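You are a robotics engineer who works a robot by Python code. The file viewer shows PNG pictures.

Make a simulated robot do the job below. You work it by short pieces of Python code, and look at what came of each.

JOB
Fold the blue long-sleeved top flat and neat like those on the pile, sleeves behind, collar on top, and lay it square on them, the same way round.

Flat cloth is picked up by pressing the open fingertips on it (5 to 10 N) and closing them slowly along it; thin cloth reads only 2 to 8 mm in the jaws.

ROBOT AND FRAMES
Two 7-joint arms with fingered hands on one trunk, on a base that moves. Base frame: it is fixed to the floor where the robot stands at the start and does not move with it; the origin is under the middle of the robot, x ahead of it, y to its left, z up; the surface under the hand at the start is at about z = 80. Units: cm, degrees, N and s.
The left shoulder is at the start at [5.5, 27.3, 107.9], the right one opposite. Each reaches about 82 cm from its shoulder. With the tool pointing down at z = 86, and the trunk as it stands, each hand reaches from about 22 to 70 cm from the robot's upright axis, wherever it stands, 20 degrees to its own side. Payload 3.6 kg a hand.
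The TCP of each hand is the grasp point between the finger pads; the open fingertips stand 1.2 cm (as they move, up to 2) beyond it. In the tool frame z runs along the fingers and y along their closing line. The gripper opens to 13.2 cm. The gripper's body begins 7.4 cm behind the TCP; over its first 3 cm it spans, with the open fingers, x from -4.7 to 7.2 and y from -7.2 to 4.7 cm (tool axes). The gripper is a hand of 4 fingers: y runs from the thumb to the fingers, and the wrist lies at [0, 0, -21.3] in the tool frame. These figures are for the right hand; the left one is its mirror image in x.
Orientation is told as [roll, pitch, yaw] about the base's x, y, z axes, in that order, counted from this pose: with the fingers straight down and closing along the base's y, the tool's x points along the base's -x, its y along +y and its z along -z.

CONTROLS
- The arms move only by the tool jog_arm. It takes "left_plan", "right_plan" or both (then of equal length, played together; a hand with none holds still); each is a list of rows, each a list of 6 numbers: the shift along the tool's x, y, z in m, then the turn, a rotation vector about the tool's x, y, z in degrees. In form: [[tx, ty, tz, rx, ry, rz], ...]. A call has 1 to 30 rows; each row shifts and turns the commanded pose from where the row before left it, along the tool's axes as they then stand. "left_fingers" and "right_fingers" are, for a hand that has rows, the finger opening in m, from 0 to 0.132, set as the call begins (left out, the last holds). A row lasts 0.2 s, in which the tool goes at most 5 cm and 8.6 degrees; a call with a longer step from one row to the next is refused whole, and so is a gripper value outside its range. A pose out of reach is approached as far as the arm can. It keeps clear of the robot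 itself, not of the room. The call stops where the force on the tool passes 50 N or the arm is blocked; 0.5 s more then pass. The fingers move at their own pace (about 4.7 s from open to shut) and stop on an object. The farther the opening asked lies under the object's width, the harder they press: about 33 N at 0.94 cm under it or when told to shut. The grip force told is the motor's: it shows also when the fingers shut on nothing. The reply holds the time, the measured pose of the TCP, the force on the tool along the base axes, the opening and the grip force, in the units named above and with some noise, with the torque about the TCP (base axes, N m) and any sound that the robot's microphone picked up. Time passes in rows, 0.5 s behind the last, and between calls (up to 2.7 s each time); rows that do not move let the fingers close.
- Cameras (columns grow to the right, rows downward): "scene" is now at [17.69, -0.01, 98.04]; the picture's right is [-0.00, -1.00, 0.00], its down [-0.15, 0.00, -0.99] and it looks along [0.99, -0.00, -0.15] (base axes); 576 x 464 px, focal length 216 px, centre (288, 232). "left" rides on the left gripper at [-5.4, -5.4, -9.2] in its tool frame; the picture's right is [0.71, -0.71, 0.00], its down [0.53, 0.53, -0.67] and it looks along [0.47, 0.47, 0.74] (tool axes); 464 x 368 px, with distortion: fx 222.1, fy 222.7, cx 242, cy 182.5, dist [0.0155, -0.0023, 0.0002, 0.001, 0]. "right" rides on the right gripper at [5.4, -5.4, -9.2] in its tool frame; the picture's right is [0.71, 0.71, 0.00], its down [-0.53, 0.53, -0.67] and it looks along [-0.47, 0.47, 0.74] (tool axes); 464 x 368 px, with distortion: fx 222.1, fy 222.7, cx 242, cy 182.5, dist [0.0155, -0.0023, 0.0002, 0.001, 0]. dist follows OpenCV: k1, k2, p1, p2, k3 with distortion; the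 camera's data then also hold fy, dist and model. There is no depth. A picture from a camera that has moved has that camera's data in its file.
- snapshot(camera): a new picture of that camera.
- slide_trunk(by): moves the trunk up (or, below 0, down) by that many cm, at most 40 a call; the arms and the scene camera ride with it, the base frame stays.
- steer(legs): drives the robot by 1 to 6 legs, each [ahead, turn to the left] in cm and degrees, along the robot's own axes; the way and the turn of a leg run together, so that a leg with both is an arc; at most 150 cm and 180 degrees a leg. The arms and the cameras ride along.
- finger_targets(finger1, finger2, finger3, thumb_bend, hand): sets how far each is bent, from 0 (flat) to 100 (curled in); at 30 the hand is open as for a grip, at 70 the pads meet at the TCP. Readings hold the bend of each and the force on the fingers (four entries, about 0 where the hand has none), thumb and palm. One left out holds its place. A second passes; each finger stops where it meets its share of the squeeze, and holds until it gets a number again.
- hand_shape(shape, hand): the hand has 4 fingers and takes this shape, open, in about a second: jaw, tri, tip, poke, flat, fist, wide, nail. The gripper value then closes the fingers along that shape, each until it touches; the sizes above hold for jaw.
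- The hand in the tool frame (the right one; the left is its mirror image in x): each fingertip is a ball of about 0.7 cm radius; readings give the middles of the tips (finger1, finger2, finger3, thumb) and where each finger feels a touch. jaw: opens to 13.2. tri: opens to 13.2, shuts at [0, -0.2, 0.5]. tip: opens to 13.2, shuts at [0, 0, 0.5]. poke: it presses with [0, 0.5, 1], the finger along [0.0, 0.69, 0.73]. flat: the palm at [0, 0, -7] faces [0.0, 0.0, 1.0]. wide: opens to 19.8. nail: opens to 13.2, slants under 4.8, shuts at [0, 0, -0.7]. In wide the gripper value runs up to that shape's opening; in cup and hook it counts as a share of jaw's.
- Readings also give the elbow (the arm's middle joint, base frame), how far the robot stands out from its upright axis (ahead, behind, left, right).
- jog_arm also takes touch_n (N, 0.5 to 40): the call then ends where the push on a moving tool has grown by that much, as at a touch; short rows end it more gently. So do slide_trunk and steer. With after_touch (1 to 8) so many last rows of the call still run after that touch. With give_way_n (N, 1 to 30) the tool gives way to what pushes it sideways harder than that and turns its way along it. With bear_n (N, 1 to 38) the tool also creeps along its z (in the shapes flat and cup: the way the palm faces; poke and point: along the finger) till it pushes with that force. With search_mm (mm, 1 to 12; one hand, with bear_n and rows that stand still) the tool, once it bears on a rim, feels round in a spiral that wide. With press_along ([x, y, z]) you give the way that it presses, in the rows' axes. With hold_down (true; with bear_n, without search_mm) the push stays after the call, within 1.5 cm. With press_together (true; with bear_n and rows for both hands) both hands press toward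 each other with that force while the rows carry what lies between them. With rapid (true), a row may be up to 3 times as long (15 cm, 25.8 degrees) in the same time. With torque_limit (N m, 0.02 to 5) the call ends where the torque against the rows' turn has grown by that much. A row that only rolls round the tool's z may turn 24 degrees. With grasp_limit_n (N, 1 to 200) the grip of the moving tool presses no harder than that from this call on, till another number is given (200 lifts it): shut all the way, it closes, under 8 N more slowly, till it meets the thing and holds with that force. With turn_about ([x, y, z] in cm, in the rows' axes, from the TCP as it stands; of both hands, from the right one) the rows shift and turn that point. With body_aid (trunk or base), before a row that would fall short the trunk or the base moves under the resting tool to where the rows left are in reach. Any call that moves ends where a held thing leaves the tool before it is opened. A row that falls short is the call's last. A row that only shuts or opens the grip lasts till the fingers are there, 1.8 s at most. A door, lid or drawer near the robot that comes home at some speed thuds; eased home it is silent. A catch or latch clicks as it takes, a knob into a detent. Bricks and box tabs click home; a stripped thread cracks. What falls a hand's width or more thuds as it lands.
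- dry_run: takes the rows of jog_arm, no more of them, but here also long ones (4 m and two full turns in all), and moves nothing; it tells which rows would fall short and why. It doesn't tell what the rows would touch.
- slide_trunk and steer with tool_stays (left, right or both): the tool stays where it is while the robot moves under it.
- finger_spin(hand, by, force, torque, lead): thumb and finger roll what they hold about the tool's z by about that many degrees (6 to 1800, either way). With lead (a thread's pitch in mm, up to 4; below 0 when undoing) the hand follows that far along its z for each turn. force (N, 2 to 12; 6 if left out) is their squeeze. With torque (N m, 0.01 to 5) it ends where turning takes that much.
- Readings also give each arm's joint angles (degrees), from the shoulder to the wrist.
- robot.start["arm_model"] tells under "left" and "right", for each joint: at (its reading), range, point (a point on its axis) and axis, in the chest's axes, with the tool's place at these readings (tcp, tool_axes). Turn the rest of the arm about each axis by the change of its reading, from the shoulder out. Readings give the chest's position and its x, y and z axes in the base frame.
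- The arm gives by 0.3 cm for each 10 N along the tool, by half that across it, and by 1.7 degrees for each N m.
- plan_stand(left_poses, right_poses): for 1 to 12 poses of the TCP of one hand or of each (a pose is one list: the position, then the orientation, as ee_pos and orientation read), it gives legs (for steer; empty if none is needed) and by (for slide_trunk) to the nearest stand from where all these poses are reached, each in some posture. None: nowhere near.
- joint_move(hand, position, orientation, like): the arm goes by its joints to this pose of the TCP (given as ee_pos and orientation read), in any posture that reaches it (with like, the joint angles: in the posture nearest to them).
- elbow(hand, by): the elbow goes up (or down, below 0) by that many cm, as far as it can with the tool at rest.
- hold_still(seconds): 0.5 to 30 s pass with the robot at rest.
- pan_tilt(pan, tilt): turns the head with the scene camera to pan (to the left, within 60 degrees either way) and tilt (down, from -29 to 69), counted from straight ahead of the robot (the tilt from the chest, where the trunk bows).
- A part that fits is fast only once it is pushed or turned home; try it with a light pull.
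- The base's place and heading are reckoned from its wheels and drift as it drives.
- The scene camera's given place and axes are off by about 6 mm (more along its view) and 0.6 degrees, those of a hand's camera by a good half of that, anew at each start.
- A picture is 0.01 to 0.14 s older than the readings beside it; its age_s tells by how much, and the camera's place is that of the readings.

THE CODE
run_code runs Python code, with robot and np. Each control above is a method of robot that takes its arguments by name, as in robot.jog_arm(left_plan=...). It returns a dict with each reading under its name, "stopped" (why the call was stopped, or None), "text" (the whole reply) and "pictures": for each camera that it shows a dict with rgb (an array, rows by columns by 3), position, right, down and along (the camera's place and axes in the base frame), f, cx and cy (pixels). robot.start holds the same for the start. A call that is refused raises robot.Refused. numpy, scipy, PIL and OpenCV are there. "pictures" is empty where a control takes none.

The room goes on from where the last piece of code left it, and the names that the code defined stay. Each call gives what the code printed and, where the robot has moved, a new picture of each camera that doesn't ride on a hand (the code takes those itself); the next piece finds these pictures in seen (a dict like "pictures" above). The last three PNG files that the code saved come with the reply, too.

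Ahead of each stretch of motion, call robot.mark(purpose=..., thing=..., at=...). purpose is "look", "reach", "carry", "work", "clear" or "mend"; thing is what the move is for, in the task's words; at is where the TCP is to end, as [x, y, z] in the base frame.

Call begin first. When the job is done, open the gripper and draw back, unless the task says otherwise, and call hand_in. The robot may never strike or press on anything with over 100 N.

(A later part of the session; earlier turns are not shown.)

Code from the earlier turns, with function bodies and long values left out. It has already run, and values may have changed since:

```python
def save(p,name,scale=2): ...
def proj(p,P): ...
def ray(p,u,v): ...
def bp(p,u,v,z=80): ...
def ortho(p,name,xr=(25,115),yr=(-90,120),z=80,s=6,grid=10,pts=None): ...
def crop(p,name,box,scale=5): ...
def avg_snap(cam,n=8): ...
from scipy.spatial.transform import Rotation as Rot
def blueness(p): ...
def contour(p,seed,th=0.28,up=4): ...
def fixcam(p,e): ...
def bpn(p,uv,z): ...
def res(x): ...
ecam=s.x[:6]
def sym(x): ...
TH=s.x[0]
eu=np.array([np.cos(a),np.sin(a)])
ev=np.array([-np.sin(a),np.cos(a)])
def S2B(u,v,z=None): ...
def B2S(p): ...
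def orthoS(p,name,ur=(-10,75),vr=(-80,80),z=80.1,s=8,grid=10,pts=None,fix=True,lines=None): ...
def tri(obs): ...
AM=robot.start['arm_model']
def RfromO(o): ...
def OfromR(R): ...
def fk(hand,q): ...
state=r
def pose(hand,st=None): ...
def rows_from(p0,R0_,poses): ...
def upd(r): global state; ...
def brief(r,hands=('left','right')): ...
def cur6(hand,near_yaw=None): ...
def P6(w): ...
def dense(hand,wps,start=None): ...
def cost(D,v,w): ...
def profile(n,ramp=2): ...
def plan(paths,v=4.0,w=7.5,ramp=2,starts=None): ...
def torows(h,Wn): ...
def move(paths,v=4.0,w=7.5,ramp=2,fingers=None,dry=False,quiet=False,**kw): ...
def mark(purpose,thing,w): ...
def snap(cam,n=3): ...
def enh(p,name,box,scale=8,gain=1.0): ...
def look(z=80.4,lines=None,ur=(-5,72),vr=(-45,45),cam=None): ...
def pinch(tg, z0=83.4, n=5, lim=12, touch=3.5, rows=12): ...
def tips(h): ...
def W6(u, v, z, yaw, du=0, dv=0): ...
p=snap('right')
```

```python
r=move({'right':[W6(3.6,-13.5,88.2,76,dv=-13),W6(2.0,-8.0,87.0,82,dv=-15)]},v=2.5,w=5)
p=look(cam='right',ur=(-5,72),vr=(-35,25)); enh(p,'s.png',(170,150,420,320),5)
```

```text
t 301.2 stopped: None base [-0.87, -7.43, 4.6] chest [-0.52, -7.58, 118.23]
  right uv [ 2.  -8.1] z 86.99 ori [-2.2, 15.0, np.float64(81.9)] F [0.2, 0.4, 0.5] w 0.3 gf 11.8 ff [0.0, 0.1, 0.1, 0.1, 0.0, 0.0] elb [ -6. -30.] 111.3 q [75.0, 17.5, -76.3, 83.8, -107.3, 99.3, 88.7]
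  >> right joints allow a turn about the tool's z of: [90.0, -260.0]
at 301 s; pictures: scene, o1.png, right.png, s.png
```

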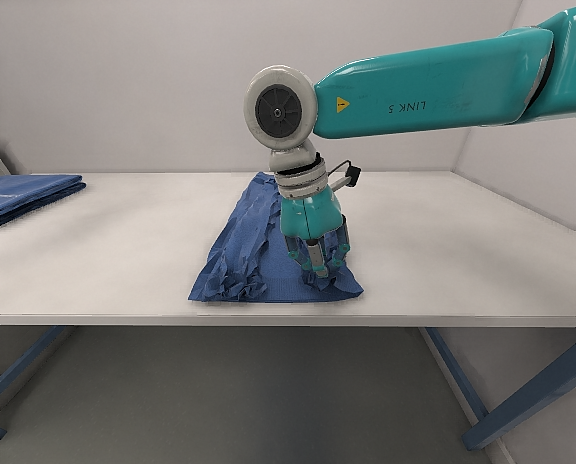

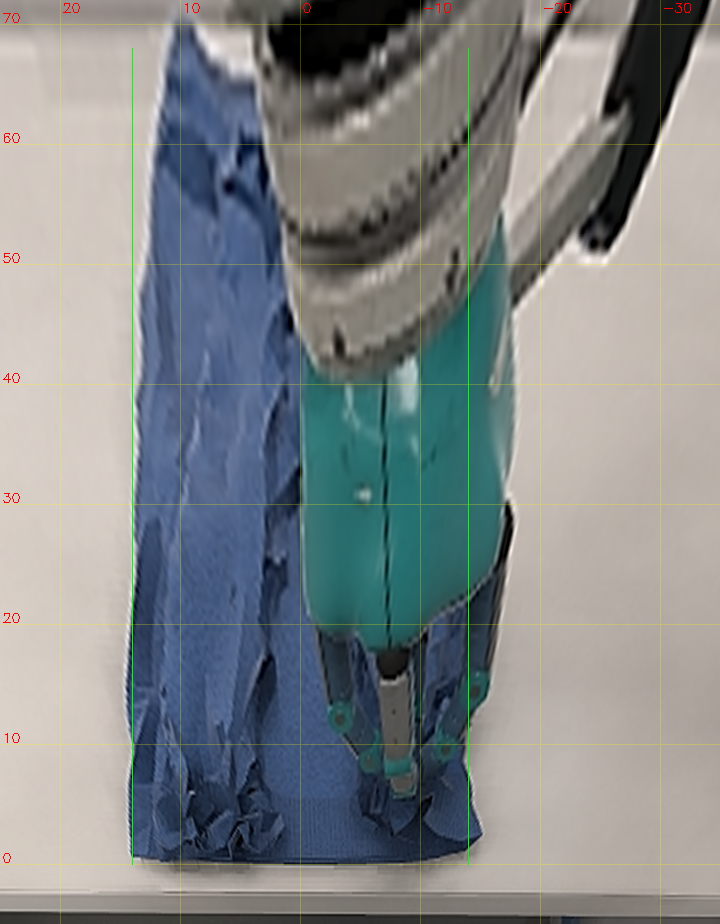

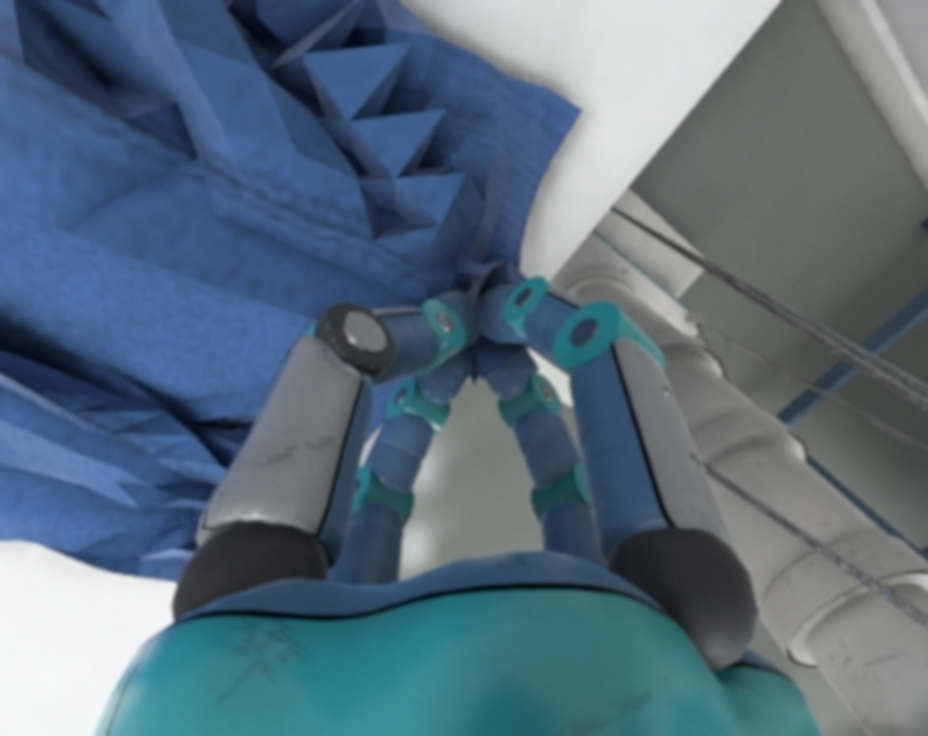

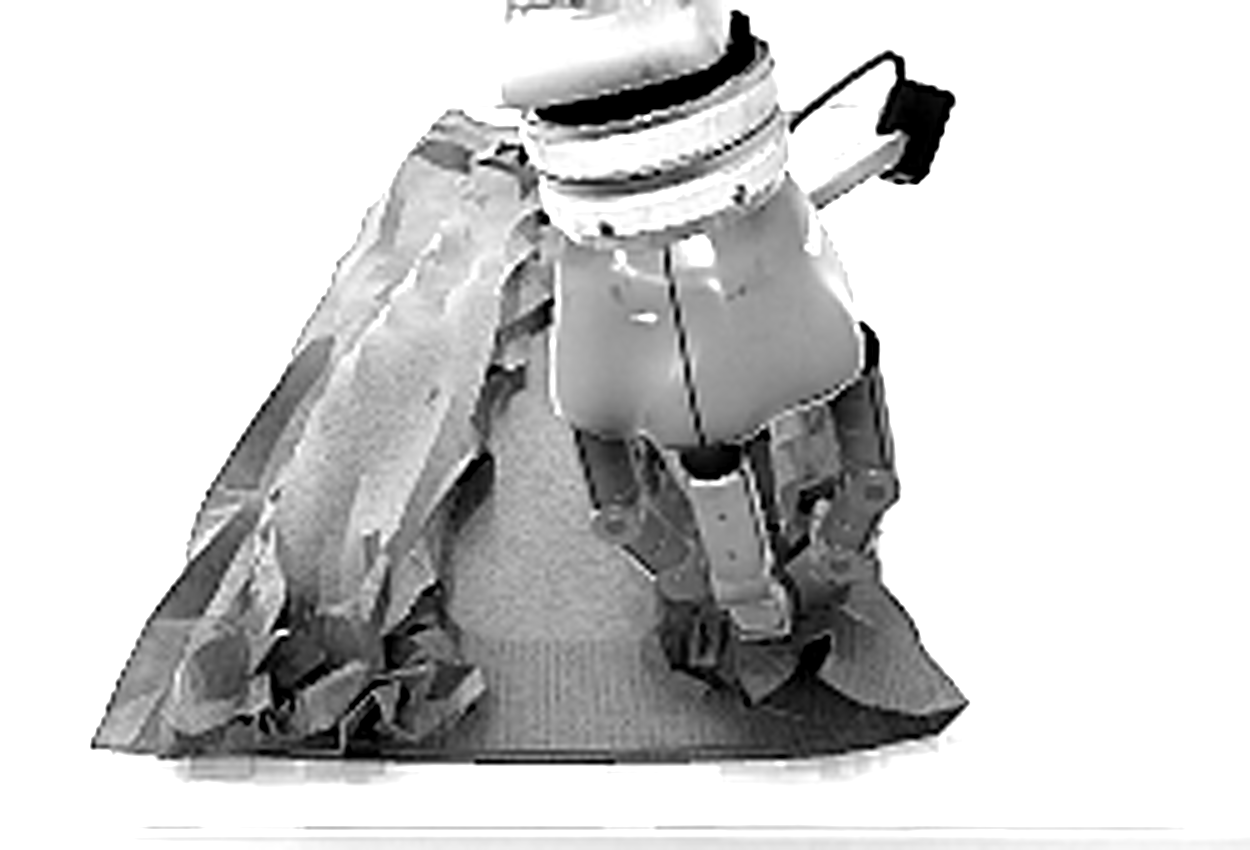

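```python
r=move({'right':[W6(1.7,-5.6,85.3,84,dv=-12),W6(1.6,-4.3,83.0,86,dv=-8)]},v=2.0,w=5)
p=look(cam='right',ur=(-5,72),vr=(-35,25)); enh(p,'s.png',(170,150,420,320),5)
```

```text
t 302.8 stopped: None base [-0.87, -7.43, 4.6] chest [-0.53, -7.58, 118.23]
  right uv [ 1.7 -4.2] z 83.01 ori [-0.6, 7.7, np.float64(86.0)] F [0.6, -0.2, 1.2] w 0.3 gf 12.0 ff [0.0, 0.0, 0.1, 0.1, 0.0, 0.1] elb [ -6. -29.] 108.9 q [71.5, 13.6, -76.9, 79.1, -110.4, 90.3, 83.7]
  >> right joints allow a turn about the tool's z of: [110.0, -250.0]
at 303 s; pictures: scene, o1.png, right.png, s.png
```

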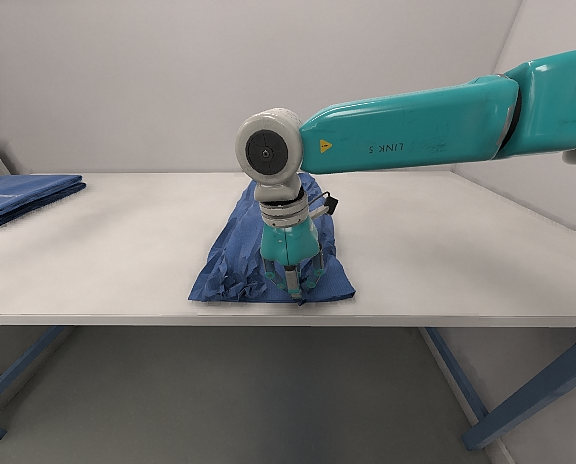

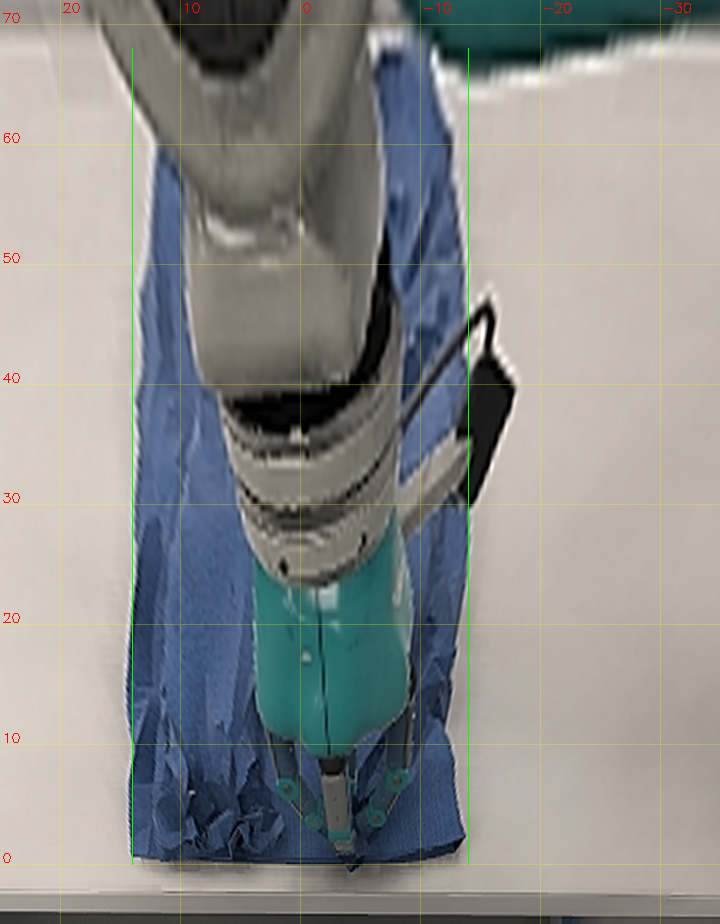

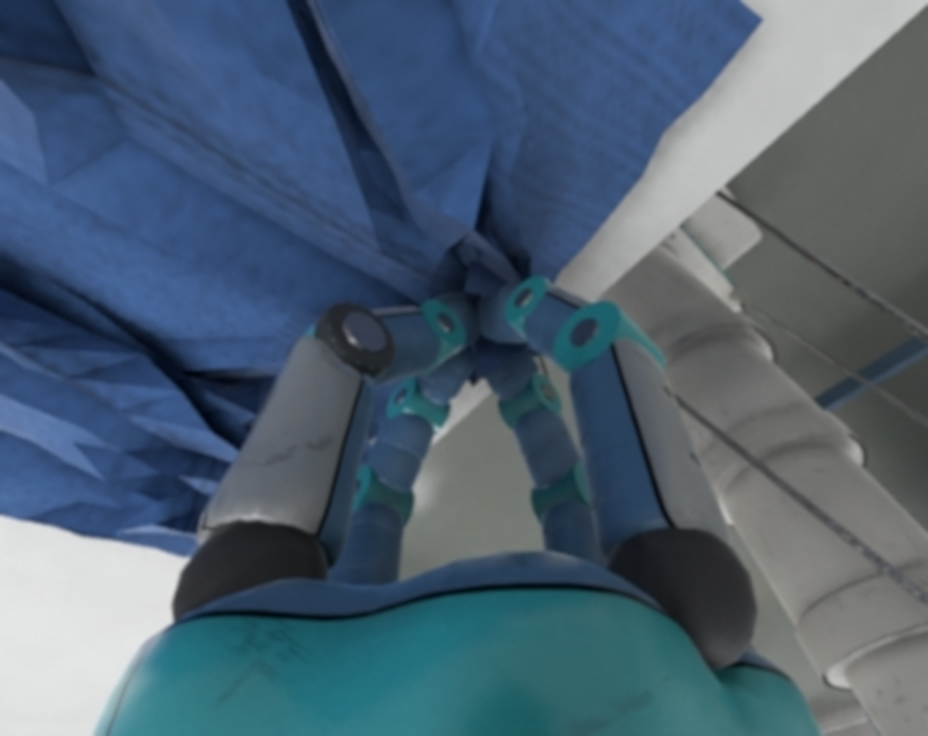

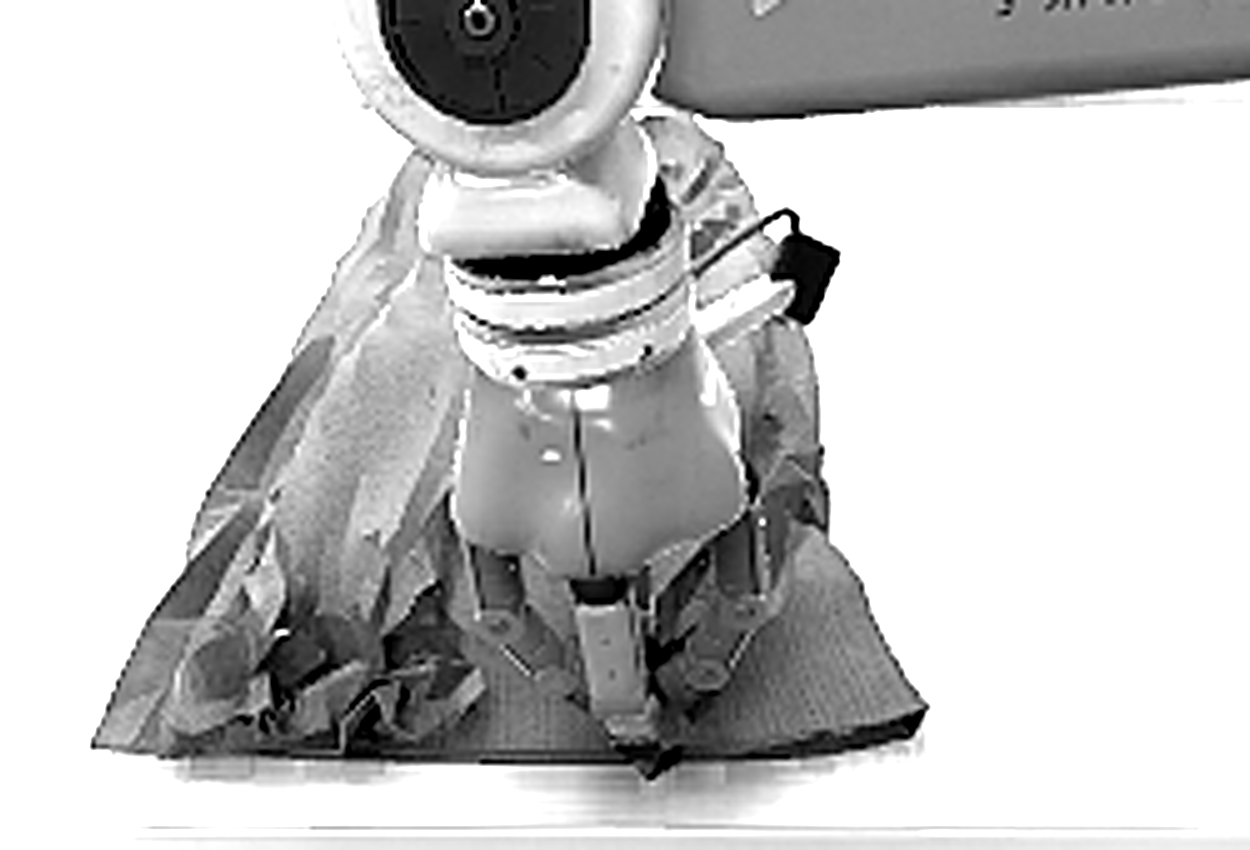

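```python
mark('clear','let go of the right hem corner',[6,-22,94])
r=upd(robot.jog_arm(right_plan=[[0,0,0,0,0,0]]*10,right_fingers=0.042,bear_n=2)); brief(r,('right',))
r=move({'right':[W6(1.7,-4.4,86.5,86,dv=-5),W6(2,-12,92,88),W6(3,-24,93,90)]},v=3.5)
p=look(cam='right',ur=(-5,72),vr=(-30,30)); enh(p,'s.png',(170,150,420,320),5)
```

```text
t 305.7 stopped: None base [-0.87, -7.43, 4.6] chest [-0.54, -7.58, 118.23]
  right uv [ 1.6 -4.2] z 82.89 ori [-0.6, 7.6, np.float64(86.0)] F [-0.5, 0.1, 0.7] w 4.15 gf 0.1 ff [0.0, 0.0, 0.0, 0.0, 0.0, 0.0] elb [ -6. -29.] 108.81 q [71.3, 13.6, -77.0, 79.2, -110.5, 90.2, 83.7]
  >> right joints allow a turn about the tool's z of: [110.0, -250.0]
t 308.1 stopped: None base [-0.87, -7.43, 4.6] chest [-0.55, -7.59, 118.23]
  right uv [  3.  -24.1] z 93.09 ori [0.3, 0.1, np.float64(90.1)] F [-0.4, 0.3, 0.4] w 4.15 gf 0.0 ff [0.0, 0.0, 0.0, 0.1, 0.0, 0.0] elb [-11. -49.] 114.7 q [66.1, 53.9, -63.4, 108.8, -98.6, 90.8, 67.1]
  >> right joints allow a turn about the tool's z of: [110.0, -240.0]
at 308 s; pictures: scene, o1.png, right.png, s.png
```

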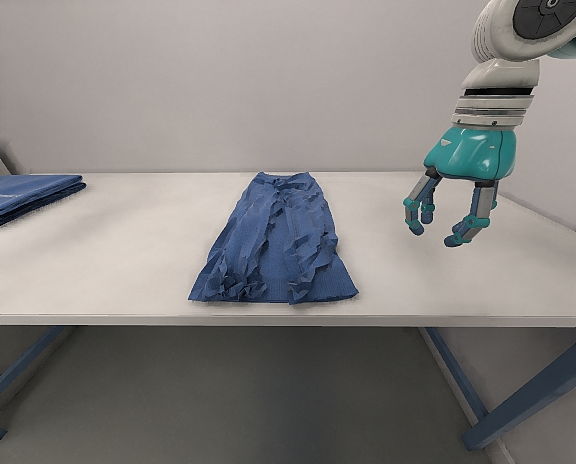

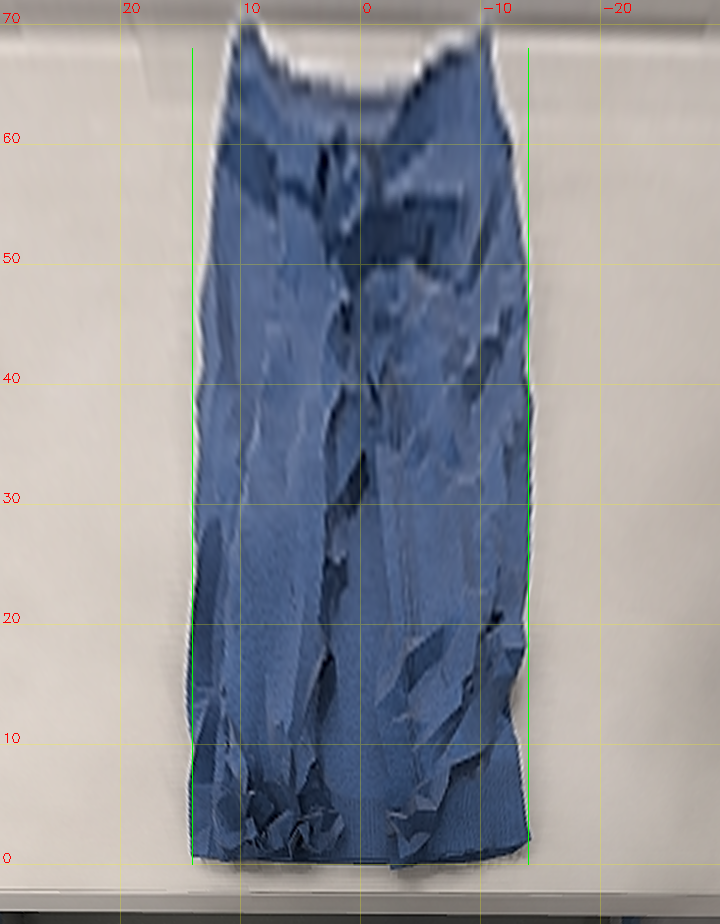

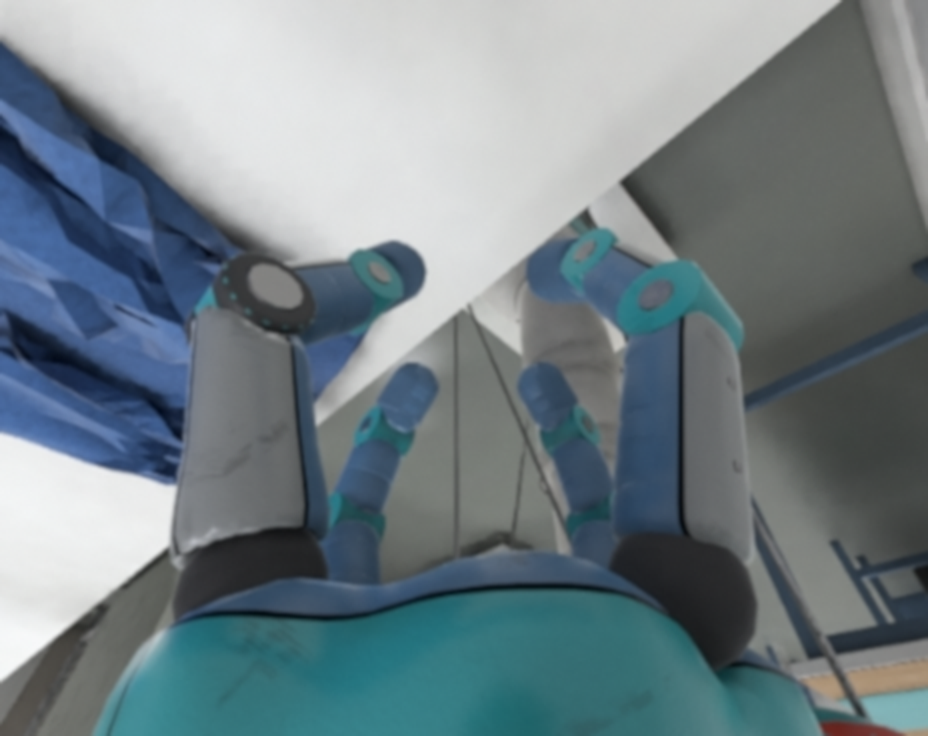

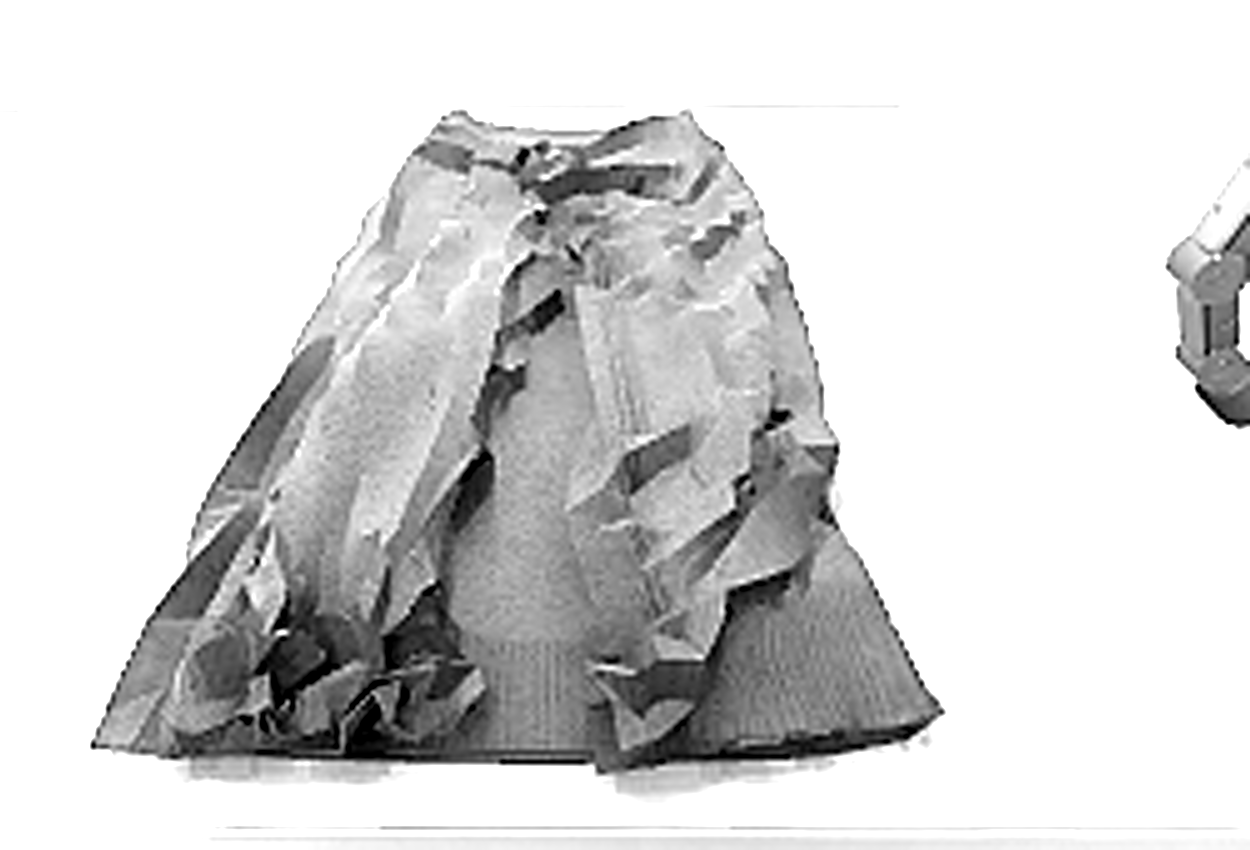

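```python
from scipy.interpolate import PchipInterpolator
RD=RfromO([0,0,0])
def Rc(c): # c=[u,v,z,tilt,toe,side,yaw0]
    return (Rot.from_euler('z',TH+c[4],degrees=True)*Rot.from_euler('y',-c[3],degrees=True)*Rot.from_euler('x',c[5],degrees=True)*Rot.from_euler('z',c[6],degrees=True)).as_matrix()@RD
def PC(c): return S2B(c[0],c[1],c[2]),Rc(c)
toe_now={'left':0.,'right':0.}
def curC(h,near=None):
    P,R=pose(h); M=Rot.from_euler('z',-(TH+toe_now[h]),degrees=True).as_matrix()@R@RD.T
    a=Rot.from_matrix(M).as_euler('YXZ',degrees=True); y=a[2]
    if near is not None: y+=360*round((near-y)/360)
    return np.r_[B2S(P),P[2],-a[0],toe_now[h],a[1],y]
def cdense(h,wp,start=None):
    W=np.array([curC(h,wp[0][6]) if start is None else start]+[list(w) for w in wp],float)
    d=np.sqrt((np.diff(W[:,:3],axis=0)**2).sum(1)+((np.diff(W[:,3:],axis=0)*0.3)**2).sum(1))+1e-3
    return W,d
def cplan(paths,v=4,w=7.5,ramp=2,starts=None):
    Ws={h:cdense(h,wp,(starts or {}).get(h)) for h,wp in paths.items()}
    d=np.max([x[1] for x in Ws.values()],0); s=np.r_[0,np.cumsum(d)]; t=np.linspace(0,s[-1],400)
    D={h:PchipInterpolator(s,x[0])(t) for h,x in Ws.items()}; c=np.zeros(399)
    for h in D:
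        Rs=Rot.from_matrix([Rc(x) for x in D[h]])
        c=np.maximum(c,np.maximum(np.linalg.norm(np.diff(D[h][:,:3],axis=0),axis=1)/v,np.degrees((Rs[:-1].inv()*Rs[1:]).magnitude())/w))
    c=np.r_[0,np.cumsum(c+1e-9)]; n=1
    while profile(n,ramp)[-1]<c[-1]: n+=1
    f=profile(n,ramp); f=f/f[-1]
    return {h:np.stack([np.interp(f*c[-1],c,D[h][:,k]) for k in range(7)],1) for h in D}
def crows(h,Cn):
    p0,R_=pose(h); return rows_from(p0,R_,[PC(c) for c in Cn])
def cbrief(r,hands=('left','right')):
    print('t',r['t'],'stopped:',r['stopped'],'axis',B2S(r['robot x, y, heading'][:2]).round(1),'hd',round(r['robot x, y, heading'][2]-TH,1),'chest z',r['chest position'][2])
    for h in hands:
        print(' ',h,curC(h).round(1).tolist(),'F',r[h+'_contact_force'],'w',r[h+'_gripper_width'],'gf',r[h+'_gripper_force'],'ff',r[h+'_finger forces'],'elb',B2S(r[h+'_elbow']).round(0),r[h+'_elbow'][2],'q',r[h+'_joint angles'])
    known=('t:','left_','right_','trunk','robot x','stands','chest','head','left joints allow','right joints allow')
    for l in r['text'].split('\n'):
        if not l.startswith(known): print('  >>',l)
def cmove(paths,v=4,w=7.5,ramp=2,fingers=None,dry=False,hold=0,**kw):
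    pl=cplan(paths,v,w,ramp)
    if hold: pl={h:np.r_[C,np.repeat(C[-1:],hold,0)] for h,C in pl.items()}
    n=len(next(iter(pl.values())))
    if dry:
        step=int(np.ceil(n/30)); idx=list(range(n-1,-1,-step))[::-1]
        d=robot.dry_run(**{h+'_plan':crows(h,C[idx]) for h,C in pl.items()}); print(n,'rows:',d['text']); return d
    k=int(np.ceil(n/30)); m=int(np.ceil(n/k))
    for i in range(0,n,m):
        a={h+'_plan':crows(h,C[i:i+m]) for h,C in pl.items()}
        for h,f in (fingers or {}).items(): a[h+'_fingers']=f/100
        r=upd(robot.jog_arm(**a,**kw))
        for h,C in pl.items(): toe_now[h]=C[min(i+m,n)-1][4]
        if r['stopped']: break
    cbrief(r,tuple(paths)); return r
def tips3(h):
    P,R=pose(h); return np.array([np.r_[B2S(P+R@np.array(t)),(P+R@np.array(t))[2]] for t in state[h+'_fingertips']]).round(1)
print(curC('left'),curC('right'))
for h in ('left','right'): print(np.abs(Rc(curC(h))-pose(h)[1]).max())
# table edge from scene
p=snap('scene'); q=fixcam(p,ecam); col=p['rgb'][305:335,380:420].mean(1).mean(1); print(np.c_[np.arange(305,335),col].round(0).T)
crop(p,'s.png',(170,280,420,340),5)
for y in (312,314,315,316,326,327):
    print(y,B2S(bp(q,400,y,79.8)).round(2),[ (z,B2S(bp(q,400,y,z))[0].round(2)) for z in (77.8,77.3,76.8)])
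for du in (0,8,14):
    print('du',du)
    cmove({'left':[[-6+du,25,92,45,-5,0,55],[-7+du,9.5,80.5,85,-10,0,45],[3+du,8.3,80.2,85,-10,0,45],[3+du,8.3,77.3,85,-10,0,45],[-4+du,8.3,77.3,85,-10,0,45]],
       'right':[[-6+du,-16,90,45,5,0,115],[-7+du,-9.5,80.5,85,10,0,135],[3+du,-8,80.2,85,10,0,135],[3+du,-8,77.3,85,10,0,135],[-4+du,-8,77.3,85,10,0,135]]},dry=True)
```

```text
[ 7.80394438 49.5552149  97.08        3.18080628  0.          7.2378245
 67.63901879] [  3.04546535 -24.06139924  93.09        -0.29990598   0.
  -0.10028161  90.05352949]
1.942890293094024e-16
3.423910460709223e-16
[[305. 306. 307. 308. 309. 310. 311. 312. 313. 314. 315. 316. 317. 318.
  319. 320. 321. 322. 323. 324. 325. 326. 327. 328. 329. 330. 331. 332.
  333. 334.]
 [181. 181. 180. 180. 180. 179. 179. 179. 176. 188. 120. 139. 127. 122.
  123. 123. 123. 122. 121. 120. 130.  89.  36.  48.  49.  48.  48.  49.
   50.  50.]]
312 [ -1.39 -19.79] [(77.8, np.float64(0.13)), (77.3, np.float64(0.51)), (76.8, np.float64(0.89))]
314 [ -1.75 -19.63] [(77.8, np.float64(-0.26)), (77.3, np.float64(0.12)), (76.8, np.float64(0.49))]
315 [ -1.93 -19.55] [(77.8, np.float64(-0.45)), (77.3, np.float64(-0.08)), (76.8, np.float64(0.29))]
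316 [ -2.11 -19.47] [(77.8, np.float64(-0.64)), (77.3, np.float64(-0.27)), (76.8, np.float64(0.1))]
326 [ -3.81 -18.74] [(77.8, np.float64(-2.45)), (77.3, np.float64(-2.11)), (76.8, np.float64(-1.77))]
327 [ -3.97 -18.67] [(77.8, np.float64(-2.62)), (77.3, np.float64(-2.29)), (76.8, np.float64(-1.95))]
du 0
21 rows: left hand would fall short: row 7, 8, 9, 10, 11, 12, 13, 14, 15 (row 7: joint 4 at its end (1 is at the shoulder); short by 1.9 cm and 4.0 degrees; another posture of the arm reaches the last pose; with body_aid the robot looks for a place from which the rows are in reach)
right hand would fall short: row 13, 14, 15, 18 (row 13: the arm would meet the robot's body; short by 1.1 cm and 4.0 degrees; another posture of the arm reaches the last pose; with body_aid the robot looks for a place from which the rows are in reach)
left fingertips at the last pose, as now bent (base frame): [[35.3, 8.5, 79.5], [34.9, 8.5, 75.0], [34.5, 4.0, 75.0], [34.8, 4.0, 79.5]]
right fingertips at the last pose, as now bent (base frame): [[36.7, -11.7, 79.1], [36.4, -11.8, 75.1], [35.4, -8.0, 75.2], [35.7, -7.9, 79.1]]
du 8
21 rows: left hand would fall short: row 9, 10, 11, 12, 13, 14, 15, 16, 17, 18, 19 (row 9: joint 5 at its end (1 is at the shoulder); short by 0.5 cm and 1.0 degrees; another posture of the arm reaches the last pose; with body_aid the robot looks for a place from which the rows are in reach)
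right hand would fall short: row 13, 14, 15, 16, 17, 18 (row 13: the arm would meet the robot's body; short by 0.6 cm and 2.0 degrees; another posture of the arm reaches the last pose; with body_aid the robot looks for a place from which the rows are in reach)
left fingertips at the last pose, as now bent (base frame): [[43.3, 9.1, 79.5], [42.9, 9.1, 75.0], [42.5, 4.6, 75.0], [42.8, 4.6, 79.5]]
right fingertips at the last pose, as now bent (base frame): [[44.7, -11.1, 79.1], [44.4, -11.2, 75.1], [43.4, -7.4, 75.2], [43.7, -7.3, 79.1]]
du 14
21 rows: left hand would fall short: row 10, 11, 12, 13, 14, 15, 16, 18, 19 (row 10: joint 5 at its end (1 is at the shoulder); short by 2.2 cm and 5.0 degrees; another posture of the arm reaches the last pose; with body_aid the robot looks for a place from which the rows are in reach)
right hand would fall short: row 13, 14, 15, 16, 17, 18 (row 13: joint 3, 5 at its end (1 is at the shoulder); short by 1.4 cm and 6.0 degrees; another posture of the arm reaches the last pose; with body_aid the robot looks for a place from which the rows are in reach)
left fingertips at the last pose, as now bent (base frame): [[49.3, 9.4, 79.5], [48.9, 9.5, 75.0], [48.5, 5.0, 75.0], [48.8, 4.9, 79.5]]
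right fingertips at the last pose, as now bent (base frame): [[50.7, -10.7, 79.1], [50.4, -10.8, 75.2], [49.4, -7.1, 75.2], [49.7, -6.9, 79.1]]
at 308 s; pictures: scene, s.png
```

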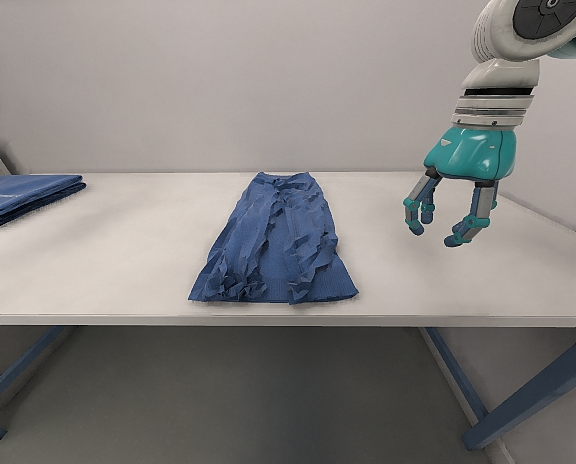

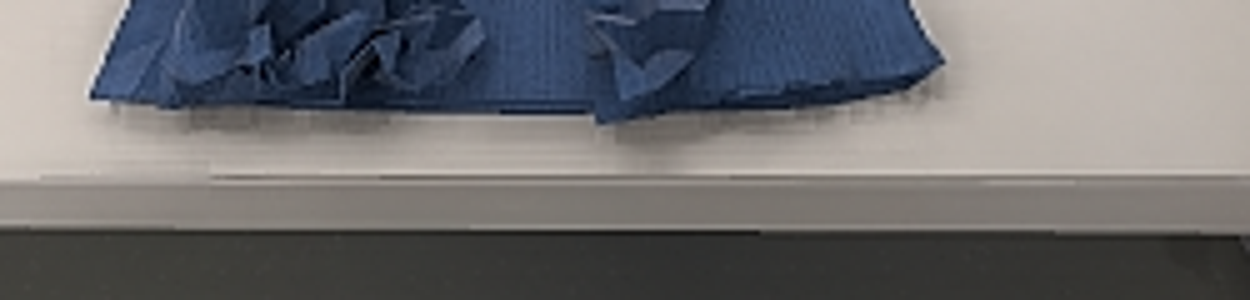

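```python
print(state['trunk travel left (down, up)'],state['stands out'],state['chest axes'])
import re,io,contextlib
def cdry(paths,**kw):
    with contextlib.redirect_stdout(io.StringIO()): d=cmove(paths,dry=True,**kw)
    t=d['text']
    if 'every row is in reach' in t: return 'OK'
    return ' | '.join(l[:6]+re.sub(r'\(1 is at the shoulder\)','',l[l.find('row'):]).split('; another')[0].split('; with body')[0][-90:] for l in t.split('\n') if 'fall short' in l)
def hempath(du,dz,tilt,toe,vc=8.2):
    return {'left':[[-6+du,25,92+dz,45,-toe/2,0,55],[-7+du,vc+1.2,80.5+dz,tilt,-toe,0,45],[3+du,vc,80.2+dz,tilt,-toe,0,45],[3+du,vc,77.3+dz,tilt,-toe,0,45],[-4+du,vc,77.3+dz,tilt,-toe,0,45]],
       'right':[[-6+du,-16,90+dz,45,toe/2,0,115],[-7+du,-vc-1.2,80.5+dz,tilt,toe,0,135],[3+du,-vc,80.2+dz,tilt,toe,0,135],[3+du,-vc,77.3+dz,tilt,toe,0,135],[-4+du,-vc,77.3+dz,tilt,toe,0,135]]}
for dz in (0,13):
  for du in (8,16,24):
    for tilt,toe in ((85,10),(75,10),(85,22),(75,22)):
        print(dz,du,tilt,toe,cdry(hempath(du,dz,tilt,toe)))
```

```text
[-46.0, 21.6] [58.0, 26.0, 62.0, 53.0] [[0.9967, 0.0793, -0.0192], [-0.0793, 0.9968, 0.0], [0.0192, 0.0015, 0.9998]]
0 8 85 10 left h2, 13, 14, 15, 16, 17, 18, 19 (row 9: joint 5 at its end ; short by 0.4 cm and 1.0 degrees | right , 16, 17, 18 (row 13: the arm would meet the robot's body; short by 0.6 cm and 2.0 degrees
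0 8 75 10 left h0, 11, 12, 13, 14, 17, 18, 19 (row 9: joint 5 at its end ; short by 0.6 cm and 1.0 degrees | right , 15, 16, 17 (row 13: the arm would meet the robot's body; short by 1.0 cm and 3.0 degrees
0 8 85 22 left h, 12, 13, 14, 15, 16, 20, 21 (row 11: joint 5 at its end ; short by 2.6 cm and 6.0 degrees | right , 11, 12, 13, 14, 15, 17, 18 (row 10: joint 5 at its end ; short by 1.1 cm and 6.0 degrees
0 8 75 22 left h, 12, 13, 14, 15, 19, 20, 21 (row 10: joint 5 at its end ; short by 0.4 cm and 1.0 degrees | right , 11, 12, 13, 14, 16, 17, 18 (row 10: joint 5 at its end ; short by 1.2 cm and 6.0 degrees
0 16 85 10 left h, 12, 13, 14, 15, 16, 18, 19 (row 10: joint 5 at its end ; short by 1.8 cm and 4.0 degrees | right row 13, 14, 16, 17, 18 (row 13: joint 3, 5 at its end ; short by 1.9 cm and 7.0 degrees
0 16 75 10 left h, 11, 12, 13, 14, 17, 18, 19 (row 10: joint 5 at its end ; short by 2.1 cm and 4.0 degrees | right row 13, 15, 17 (row 13: joint 3, 5 at its end ; short by 1.7 cm and 5.0 degrees
0 16 85 22 left h, 13, 14, 15, 16, 20, 21, 22 (row 11: joint 5 at its end ; short by 1.4 cm and 3.0 degrees | right , 13, 14, 15, 16, 17, 18, 19 (row 10: joint 5 at its end ; short by 0.3 cm and 2.0 degrees
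0 16 75 22 left hw 11, 12, 13, 14, 15, 20, 21 (row 11: joint 5 at its end ; short by 1.2 cm and 2.0 degrees | right , 11, 12, 13, 14, 15, 16, 18 (row 10: joint 5 at its end ; short by 0.4 cm and 2.0 degrees
0 24 85 10 left h, 12, 13, 14, 15, 18, 19, 20 (row 11: joint 5 at its end ; short by 2.9 cm and 7.0 degrees | right row 12, 13, 14, 16, 18 (row 12: joint 3, 5 at its end ; short by 0.9 cm and 4.0 degrees
0 24 75 10 left hw 11, 12, 13, 14, 18, 19, 20 (row 11: joint 5 at its end ; short by 3.5 cm and 6.0 degrees | right row 12, 13, 17 (row 12: joint 3, 5 at its end ; short by 1.1 cm and 4.0 degrees
0 24 85 22 left hrow 12, 13, 14, 15, 16, 22 (row 12: joint 5 at its end ; short by 1.6 cm and 4.0 degrees | right , 12, 13, 14, 15, 16, 19, 20 (row 11: joint 5 at its end ; short by 1.0 cm and 5.0 degrees
0 24 75 22 left hrow 12, 13, 14, 15, 21 (row 12: joint 5 at its end ; short by 2.0 cm and 4.0 degrees | right w 11, 12, 13, 14, 15, 19, 20 (row 11: joint 5 at its end ; short by 1.1 cm and 5.0 degrees
13 8 85 10 left hrow 9, 10, 11, 12, 13, 14, 15 (row 9: joint 4 at its end ; short by 1.6 cm and 4.0 degrees | right , 19, 20, 21 (row 15: the arm would meet the robot's body; short by 1.2 cm and 3.0 degrees
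13 8 75 10 left hrow 9, 10, 11, 12, 13, 14 (row 9: joint 4 at its end ; short by 1.7 cm and 3.0 degrees
13 8 85 22 left hw 10, 11, 12, 13, 14, 15, 16 (row 10: joint 4 at its end ; short by 1.6 cm and 4.0 degrees | right 5, 16, 17, 18, 19, 21, 22 (row 12: joint 4, 5 at its end ; short by 0.6 cm and 3.0 degrees
13 8 75 22 left hrow 10, 11, 12, 13, 14, 15 (row 10: joint 4 at its end ; short by 2.4 cm and 5.0 degrees | right 4, 15, 16, 17, 18, 20, 21 (row 12: joint 4, 5 at its end ; short by 0.9 cm and 3.0 degrees
13 16 85 10 left h, 13, 14, 15, 16, 17, 18, 19 (row 12: joint 5 at its end ; short by 2.6 cm and 6.0 degrees | right , 16, 17, 18 (row 14: the arm would meet the robot's body; short by 0.4 cm and 1.0 degrees
13 16 75 10 left hrow 12, 13, 14, 17, 18, 20 (row 12: joint 5 at its end ; short by 3.7 cm and 6.0 degrees | right row 16, 17 (row 16: the arm would meet the robot's body; short by 2.7 cm and 0.0 degrees
13 16 85 22 left hw 13, 14, 15, 16, 20, 21, 22 (row 13: joint 5 at its end ; short by 1.8 cm and 4.0 degrees | right , 13, 14, 15, 16, 17, 18, 19 (row 12: joint 5 at its end ; short by 0.6 cm and 3.0 degrees
13 16 75 22 left hrow 13, 14, 15, 19, 20, 21 (row 13: joint 5 at its end ; short by 2.8 cm and 5.0 degrees | right row 12, 13, 14, 15, 18, 19 (row 12: joint 5 at its end ; short by 0.8 cm and 3.0 degrees
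13 24 85 10 left hrow 13, 14, 15, 16, 19, 20 (row 13: joint 5 at its end ; short by 2.5 cm and 6.0 degrees | right row 15, 18 (row 15: joint 3, 5 at its end ; short by 2.2 cm and 7.0 degrees
13 24 75 10 left hrow 12, 13, 14, 18, 19 (row 12: joint 5 at its end ; short by 2.0 cm and 3.0 degrees | right row 14, 18 (row 14: the arm would meet the robot's body; short by 1.1 cm and 2.0 degrees
13 24 85 22 left hrow 13, 14, 15, 16, 21, 22 (row 13: joint 5 at its end ; short by 0.5 cm and 1.0 degrees | right w 13, 14, 15, 16, 18, 19, 20 (row 13: joint 5 at its end ; short by 1.7 cm and 7.0 degrees
13 24 75 22 left hrow 13, 14, 15, 20, 21 (row 13: joint 5 at its end ; short by 0.6 cm and 1.0 degrees | right row 13, 14, 15, 19, 20 (row 13: joint 5 at its end ; short by 2.0 cm and 7.0 degrees
at 308 s; pictures: scene
```

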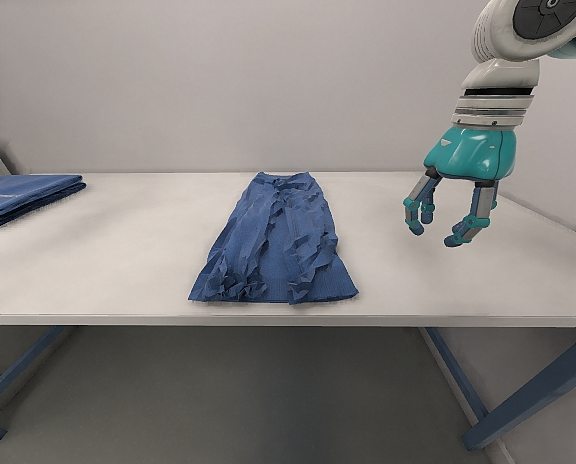

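```python
from scipy.optimize import least_squares
def chestT(du=0,dz=0,dv=0):
    Rch=np.array(state['chest axes']).T; return np.array(state['chest position'])+np.r_[du*eu+dv*ev,dz],Rch
def fkB(h,q,T):
    p,R,pts,_=fk(h,q); return T[0]+T[1]@p,T[1]@R,T[0]+pts@T[1].T
for h in ('left','right'):
    p,R,pts=fkB(h,state[h+'_joint angles'],chestT()); print(h,p.round(1),state[h+'_ee_pos'],pts[3].round(1),state[h+'_elbow'],AM[h]['range'])
def ik(h,c,q0,T,j3=None,wq=0.02):
    P,R=PC(c); rg=np.array(AM[h]['range']); lo=rg[:,0].copy(); hi=rg[:,1].copy(); lo[[4,6]]=-400; hi[[4,6]]=400
    def f(q):
        p,Rq,_=fkB(h,q,T); e=[p-P,20*Rot.from_matrix(R.T@Rq).as_rotvec(),wq*0.05*(q-q0)]
        if j3 is not None: e.append([0.03*(q[2]-j3)])
        return np.concatenate(e)
    s=least_squares(f,np.clip(q0,lo+.1,hi-.1),bounds=(lo,hi)); p,Rq,pts=fkB(h,s.x,T)
    return s.x,np.linalg.norm(p-P)+20*Rot.from_matrix(R.T@Rq).magnitude(),np.r_[B2S(pts[3]),pts[3][2]]
for h,sg,y0 in (('right',-1,135),('left',1,45)):
  for du,dz in ((-10,0),(-10,-10)):
    print(h,'base du',du,'dz',dz); T=chestT(du,dz)
    for j3 in (-40,-65,-90):
        q0=np.array(state[h+'_joint angles']); q0[4:]=[-20,-50,0]
        out=[]
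        for c in ([-7,9,80.5,85,10],[3,8.2,77.3,85,10],[-3.5,8.2,90,60,10],[-3.5,8.2,104,45,10],[5,8.2,100,10,5]):
            cc=[c[0],sg*c[1],c[2],c[3],-sg*c[4],0,y0]; q0,e,el=ik(h,cc,q0,T,j3)
            print('   j3',j3,c,q0.round(0),round(e,1),el.round(0))
```

```text
left [43.4 48.3 97.3] [43.42, 48.27, 97.08] [ 13.7  49.2 119.7] [13.7, 49.2, 119.71] [[-66.0, 170.0], [-23.0, 147.0], [-147.0, 147.0], [2.0, 144.0], [-164.0, 164.0], [-115.0, 115.0], [-172.0, 172.0]]
right [ 43.5 -25.5  93.3] [43.61, -25.5, 93.09] [ 31.6 -51.7 114.7] [31.49, -51.69, 114.7] [[-66.0, 170.0], [-23.0, 147.0], [-147.0, 147.0], [2.0, 144.0], [-164.0, 164.0], [-115.0, 115.0], [-172.0, 172.0]]
right base du -10 dz 0
   j3 -40 [-7, 9, 80.5, 85, 10] [  -7.    2.  -40.   94.  -90.  -29. -137.] 0.0 [-50. -31.  87.]
   j3 -40 [3, 8.2, 77.3, 85, 10] [  13.    1.  -40.   69.  -92.  -32. -119.] 0.0 [-39. -30.  88.]
   j3 -40 [-3.5, 8.2, 90, 60, 10] [  13.    3.  -40.  116.  -24.  -72. -190.] 0.0 [-39. -31.  88.]
   j3 -40 [-3.5, 8.2, 104, 45, 10] [  52.   16.  -40.  122.   16. -113. -171.] 0.0 [-20. -33. 101.]
   j3 -40 [5, 8.2, 100, 10, 5] [  72.   15.  -40.   72.   52. -106. -175.] 0.0 [-15. -30. 111.]
   j3 -65 [-7, 9, 80.5, 85, 10] [  13.   18.  -65.   95.  -71.  -57. -130.] 0.0 [-40. -38.  89.]
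   j3 -65 [3, 8.2, 77.3, 85, 10] [  27.   12.  -65.   70.  -69.  -51. -115.] 0.0 [-32. -34.  91.]
   j3 -65 [-3.5, 8.2, 90, 60, 10] [  39.   25.  -65.  117.  -12.  -84. -153.] 0.0 [-26. -40.  96.]
   j3 -65 [-3.5, 8.2, 104, 45, 10] [  76.   35.  -65.  123.   40.  -96. -140.] 0.0 [-16. -39. 115.]
   j3 -65 [5, 8.2, 100, 10, 5] [  85.   25.  -65.   72.   76.  -90. -167.] 0.0 [-14. -33. 118.]
   j3 -90 [-7, 9, 80.5, 85, 10] [  34.   23.  -90.   95.  -55.  -79. -117.] 0.0 [-29. -39.  94.]
   j3 -90 [3, 8.2, 77.3, 85, 10] [  43.   16.  -90.   70.  -50.  -67. -104.] 0.0 [-25. -35.  96.]
   j3 -90 [-3.5, 8.2, 90, 60, 10] [  64.   31.  -90.  117.    0.  -87. -124.] 0.0 [-18. -39. 108.]
   j3 -90 [-3.5, 8.2, 104, 45, 10] [ 100.   41.  -90.  123.   49.  -78. -121.] 0.0 [-16. -38. 128.]
   j3 -90 [5, 8.2, 100, 10, 5] [  99.   29.  -90.   72.   97.  -74. -166.] 0.0 [-15. -32. 126.]
right base du -10 dz -10
   j3 -40 [-7, 9, 80.5, 85, 10] [  -8.    1.  -41.  114.  -59.  -34. -174.] 0.0 [-50. -30.  77.]
   j3 -40 [3, 8.2, 77.3, 85, 10] [  13.    5.  -40.   93.  -60.  -37. -155.] 0.0 [-39. -32.  78.]
   j3 -40 [-3.5, 8.2, 90, 60, 10] [  29.    6.  -40.  125.  -15.  -93. -188.] 0.0 [-31. -31.  82.]
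   j3 -40 [-3.5, 8.2, 104, 45, 10] [  47.  -23.  -12.  121.  -26. -115. -221.] 3.5 [-28. -15.  89.]
   j3 -40 [5, 8.2, 100, 10, 5] [  91.  -23.   47.   55.  -43. -115. -224.] 3.0 [-21. -12. 107.]
   j3 -65 [-7, 9, 80.5, 85, 10] [  18.   23.  -65.  115.  -55.  -67. -147.] 0.0 [-36. -40.  80.]
   j3 -65 [3, 8.2, 77.3, 85, 10] [  32.   21.  -65.   93.  -50.  -60. -134.] 0.0 [-29. -38.  83.]
   j3 -65 [-3.5, 8.2, 90, 60, 10] [  57.   30.  -65.  126.    5.  -97. -147.] 0.0 [-19. -40.  95.]
   j3 -65 [-3.5, 8.2, 104, 45, 10] [  95.   42.  -65.  121.   59.  -93. -138.] 0.0 [-16. -40. 116.]
   j3 -65 [5, 8.2, 100, 10, 5] [  96.   28.  -65.   68.   86.  -96. -169.] 0.0 [-15. -32. 115.]
   j3 -90 [-7, 9, 80.5, 85, 10] [  44.   29.  -90.  115.  -44.  -90. -128.] 0.0 [-25. -41.  88.]
   j3 -90 [3, 8.2, 77.3, 85, 10] [  52.   26.  -90.   94.  -37.  -76. -116.] 0.0 [-22. -38.  91.]
   j3 -90 [-3.5, 8.2, 90, 60, 10] [  83.   36.  -90.  127.   19.  -91. -118.] 0.0 [-15. -39. 108.]
   j3 -90 [-3.5, 8.2, 104, 45, 10] [ 117.   47.  -90.  121.   68.  -72. -127.] 0.0 [-20. -39. 127.]
   j3 -90 [5, 8.2, 100, 10, 5] [ 110.   31.  -90.   69.  107.  -80. -171.] 0.0 [-16. -32. 122.]
left base du -10 dz 0
   j3 -40 [-7, 9, 80.5, 85, 10] [  -6.   13.  -40.   99.  -82.  -29. -135.] 0.0 [-50.  30.  88.]
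   j3 -40 [3, 8.2, 77.3, 85, 10] [  12.   10.  -40.   75.  -88.  -29. -118.] 0.0 [-40.  28.  88.]
   j3 -40 [-3.5, 8.2, 90, 60, 10] [  15.   18.  -40.  122.  -14.  -72. -184.] 0.0 [-38.  32.  89.]
   j3 -40 [-3.5, 8.2, 104, 45, 10] [  52.   30.  -40.  128.   28. -107. -166.] 0.0 [-21.  35. 104.]
   j3 -40 [5, 8.2, 100, 10, 5] [  69.   23.  -40.   78.   56. -106. -178.] 0.0 [-17.  29. 111.]
   j3 -65 [-7, 9, 80.5, 85, 10] [  13.   29.  -65.  100.  -69.  -55. -125.] 0.0 [-41.  37.  91.]
   j3 -65 [3, 8.2, 77.3, 85, 10] [  26.   21.  -65.   76.  -69.  -49. -111.] 0.0 [-33.  33.  92.]
   j3 -65 [-3.5, 8.2, 90, 60, 10] [  38.   37.  -65.  123.   -8.  -78. -151.] 0.0 [-28.  40.  99.]
   j3 -65 [-3.5, 8.2, 104, 45, 10] [  74.   47.  -65.  129.   42.  -89. -142.] 0.0 [-19.  40. 117.]
   j3 -65 [5, 8.2, 100, 10, 5] [  82.   34.  -65.   78.   78.  -89. -171.] 0.0 [-16.  32. 119.]
   j3 -90 [-7, 9, 80.5, 85, 10] [  33.   33.  -90.  101.  -57.  -76. -114.] 0.0 [-31.  38.  95.]
   j3 -90 [3, 8.2, 77.3, 85, 10] [  42.   25.  -90.   76.  -53.  -65. -101.] 0.0 [-27.  33.  96.]
   j3 -90 [-3.5, 8.2, 90, 60, 10] [  62.   42.  -90.  123.   -2.  -81. -125.] 0.0 [-21.  39. 109.]
   j3 -90 [-3.5, 8.2, 104, 45, 10] [  97.   52.  -90.  129.   47.  -74. -126.] 0.0 [-19.  38. 128.]
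   j3 -90 [5, 8.2, 100, 10, 5] [  97.   37.  -90.   79.   96.  -73. -170.] 0.0 [-16.  31. 126.]
left base du -10 dz -10
   j3 -40 [-7, 9, 80.5, 85, 10] [  -4.   16.  -40.  119.  -52.  -38. -167.] 0.0 [-49.  32.  78.]
   j3 -40 [3, 8.2, 77.3, 85, 10] [  13.   15.  -40.   98.  -53.  -36. -153.] 0.0 [-39.  31.  79.]
   j3 -40 [-3.5, 8.2, 90, 60, 10] [  31.   23.  -40.  132.   -3.  -92. -179.] 0.0 [-30.  34.  84.]
   j3 -40 [-3.5, 8.2, 104, 45, 10] [  72.   39.  -40.  126.   49. -108. -157.] 0.0 [-18.  36. 105.]
   j3 -40 [5, 8.2, 100, 10, 5] [  82.   26.  -40.   74.   66. -112. -177.] 0.0 [-15.  29. 108.]
   j3 -65 [-7, 9, 80.5, 85, 10] [  19.   35.  -65.  120.  -53.  -64. -142.] 0.0 [-37.  40.  83.]
   j3 -65 [3, 8.2, 77.3, 85, 10] [  31.   30.  -65.   99.  -49.  -56. -130.] 0.0 [-31.  37.  85.]
   j3 -65 [-3.5, 8.2, 90, 60, 10] [  56.   42.  -65.  133.    9.  -90. -146.] 0.0 [-22.  40.  97.]
   j3 -65 [-3.5, 8.2, 104, 45, 10] [  92.   53.  -65.  127.   61.  -87. -142.] 0.0 [-20.  40. 117.]
   j3 -65 [5, 8.2, 100, 10, 5] [  94.   36.  -65.   75.   87.  -95. -173.] 0.0 [-16.  31. 115.]
   j3 -90 [-7, 9, 80.5, 85, 10] [  42.   40.  -90.  121.  -46.  -84. -124.] 0.0 [-27.  41.  90.]
   j3 -90 [3, 8.2, 77.3, 85, 10] [  50.   35.  -90.   99.  -40.  -72. -113.] 0.0 [-24.  37.  92.]
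   j3 -90 [-3.5, 8.2, 90, 60, 10] [  80.   48.  -90.  133.   15.  -85. -121.] 0.0 [-19.  39. 108.]
   j3 -90 [-3.5, 8.2, 104, 45, 10] [ 114.   58.  -90.  127.   66.  -69. -133.] 0.0 [-23.  39. 126.]
   j3 -90 [5, 8.2, 100, 10, 5] [ 108.   39.  -90.   75.  106.  -80. -175.] 0.0 [-18.  30. 122.]
at 308 s; pictures: none, as the robot has not moved
```

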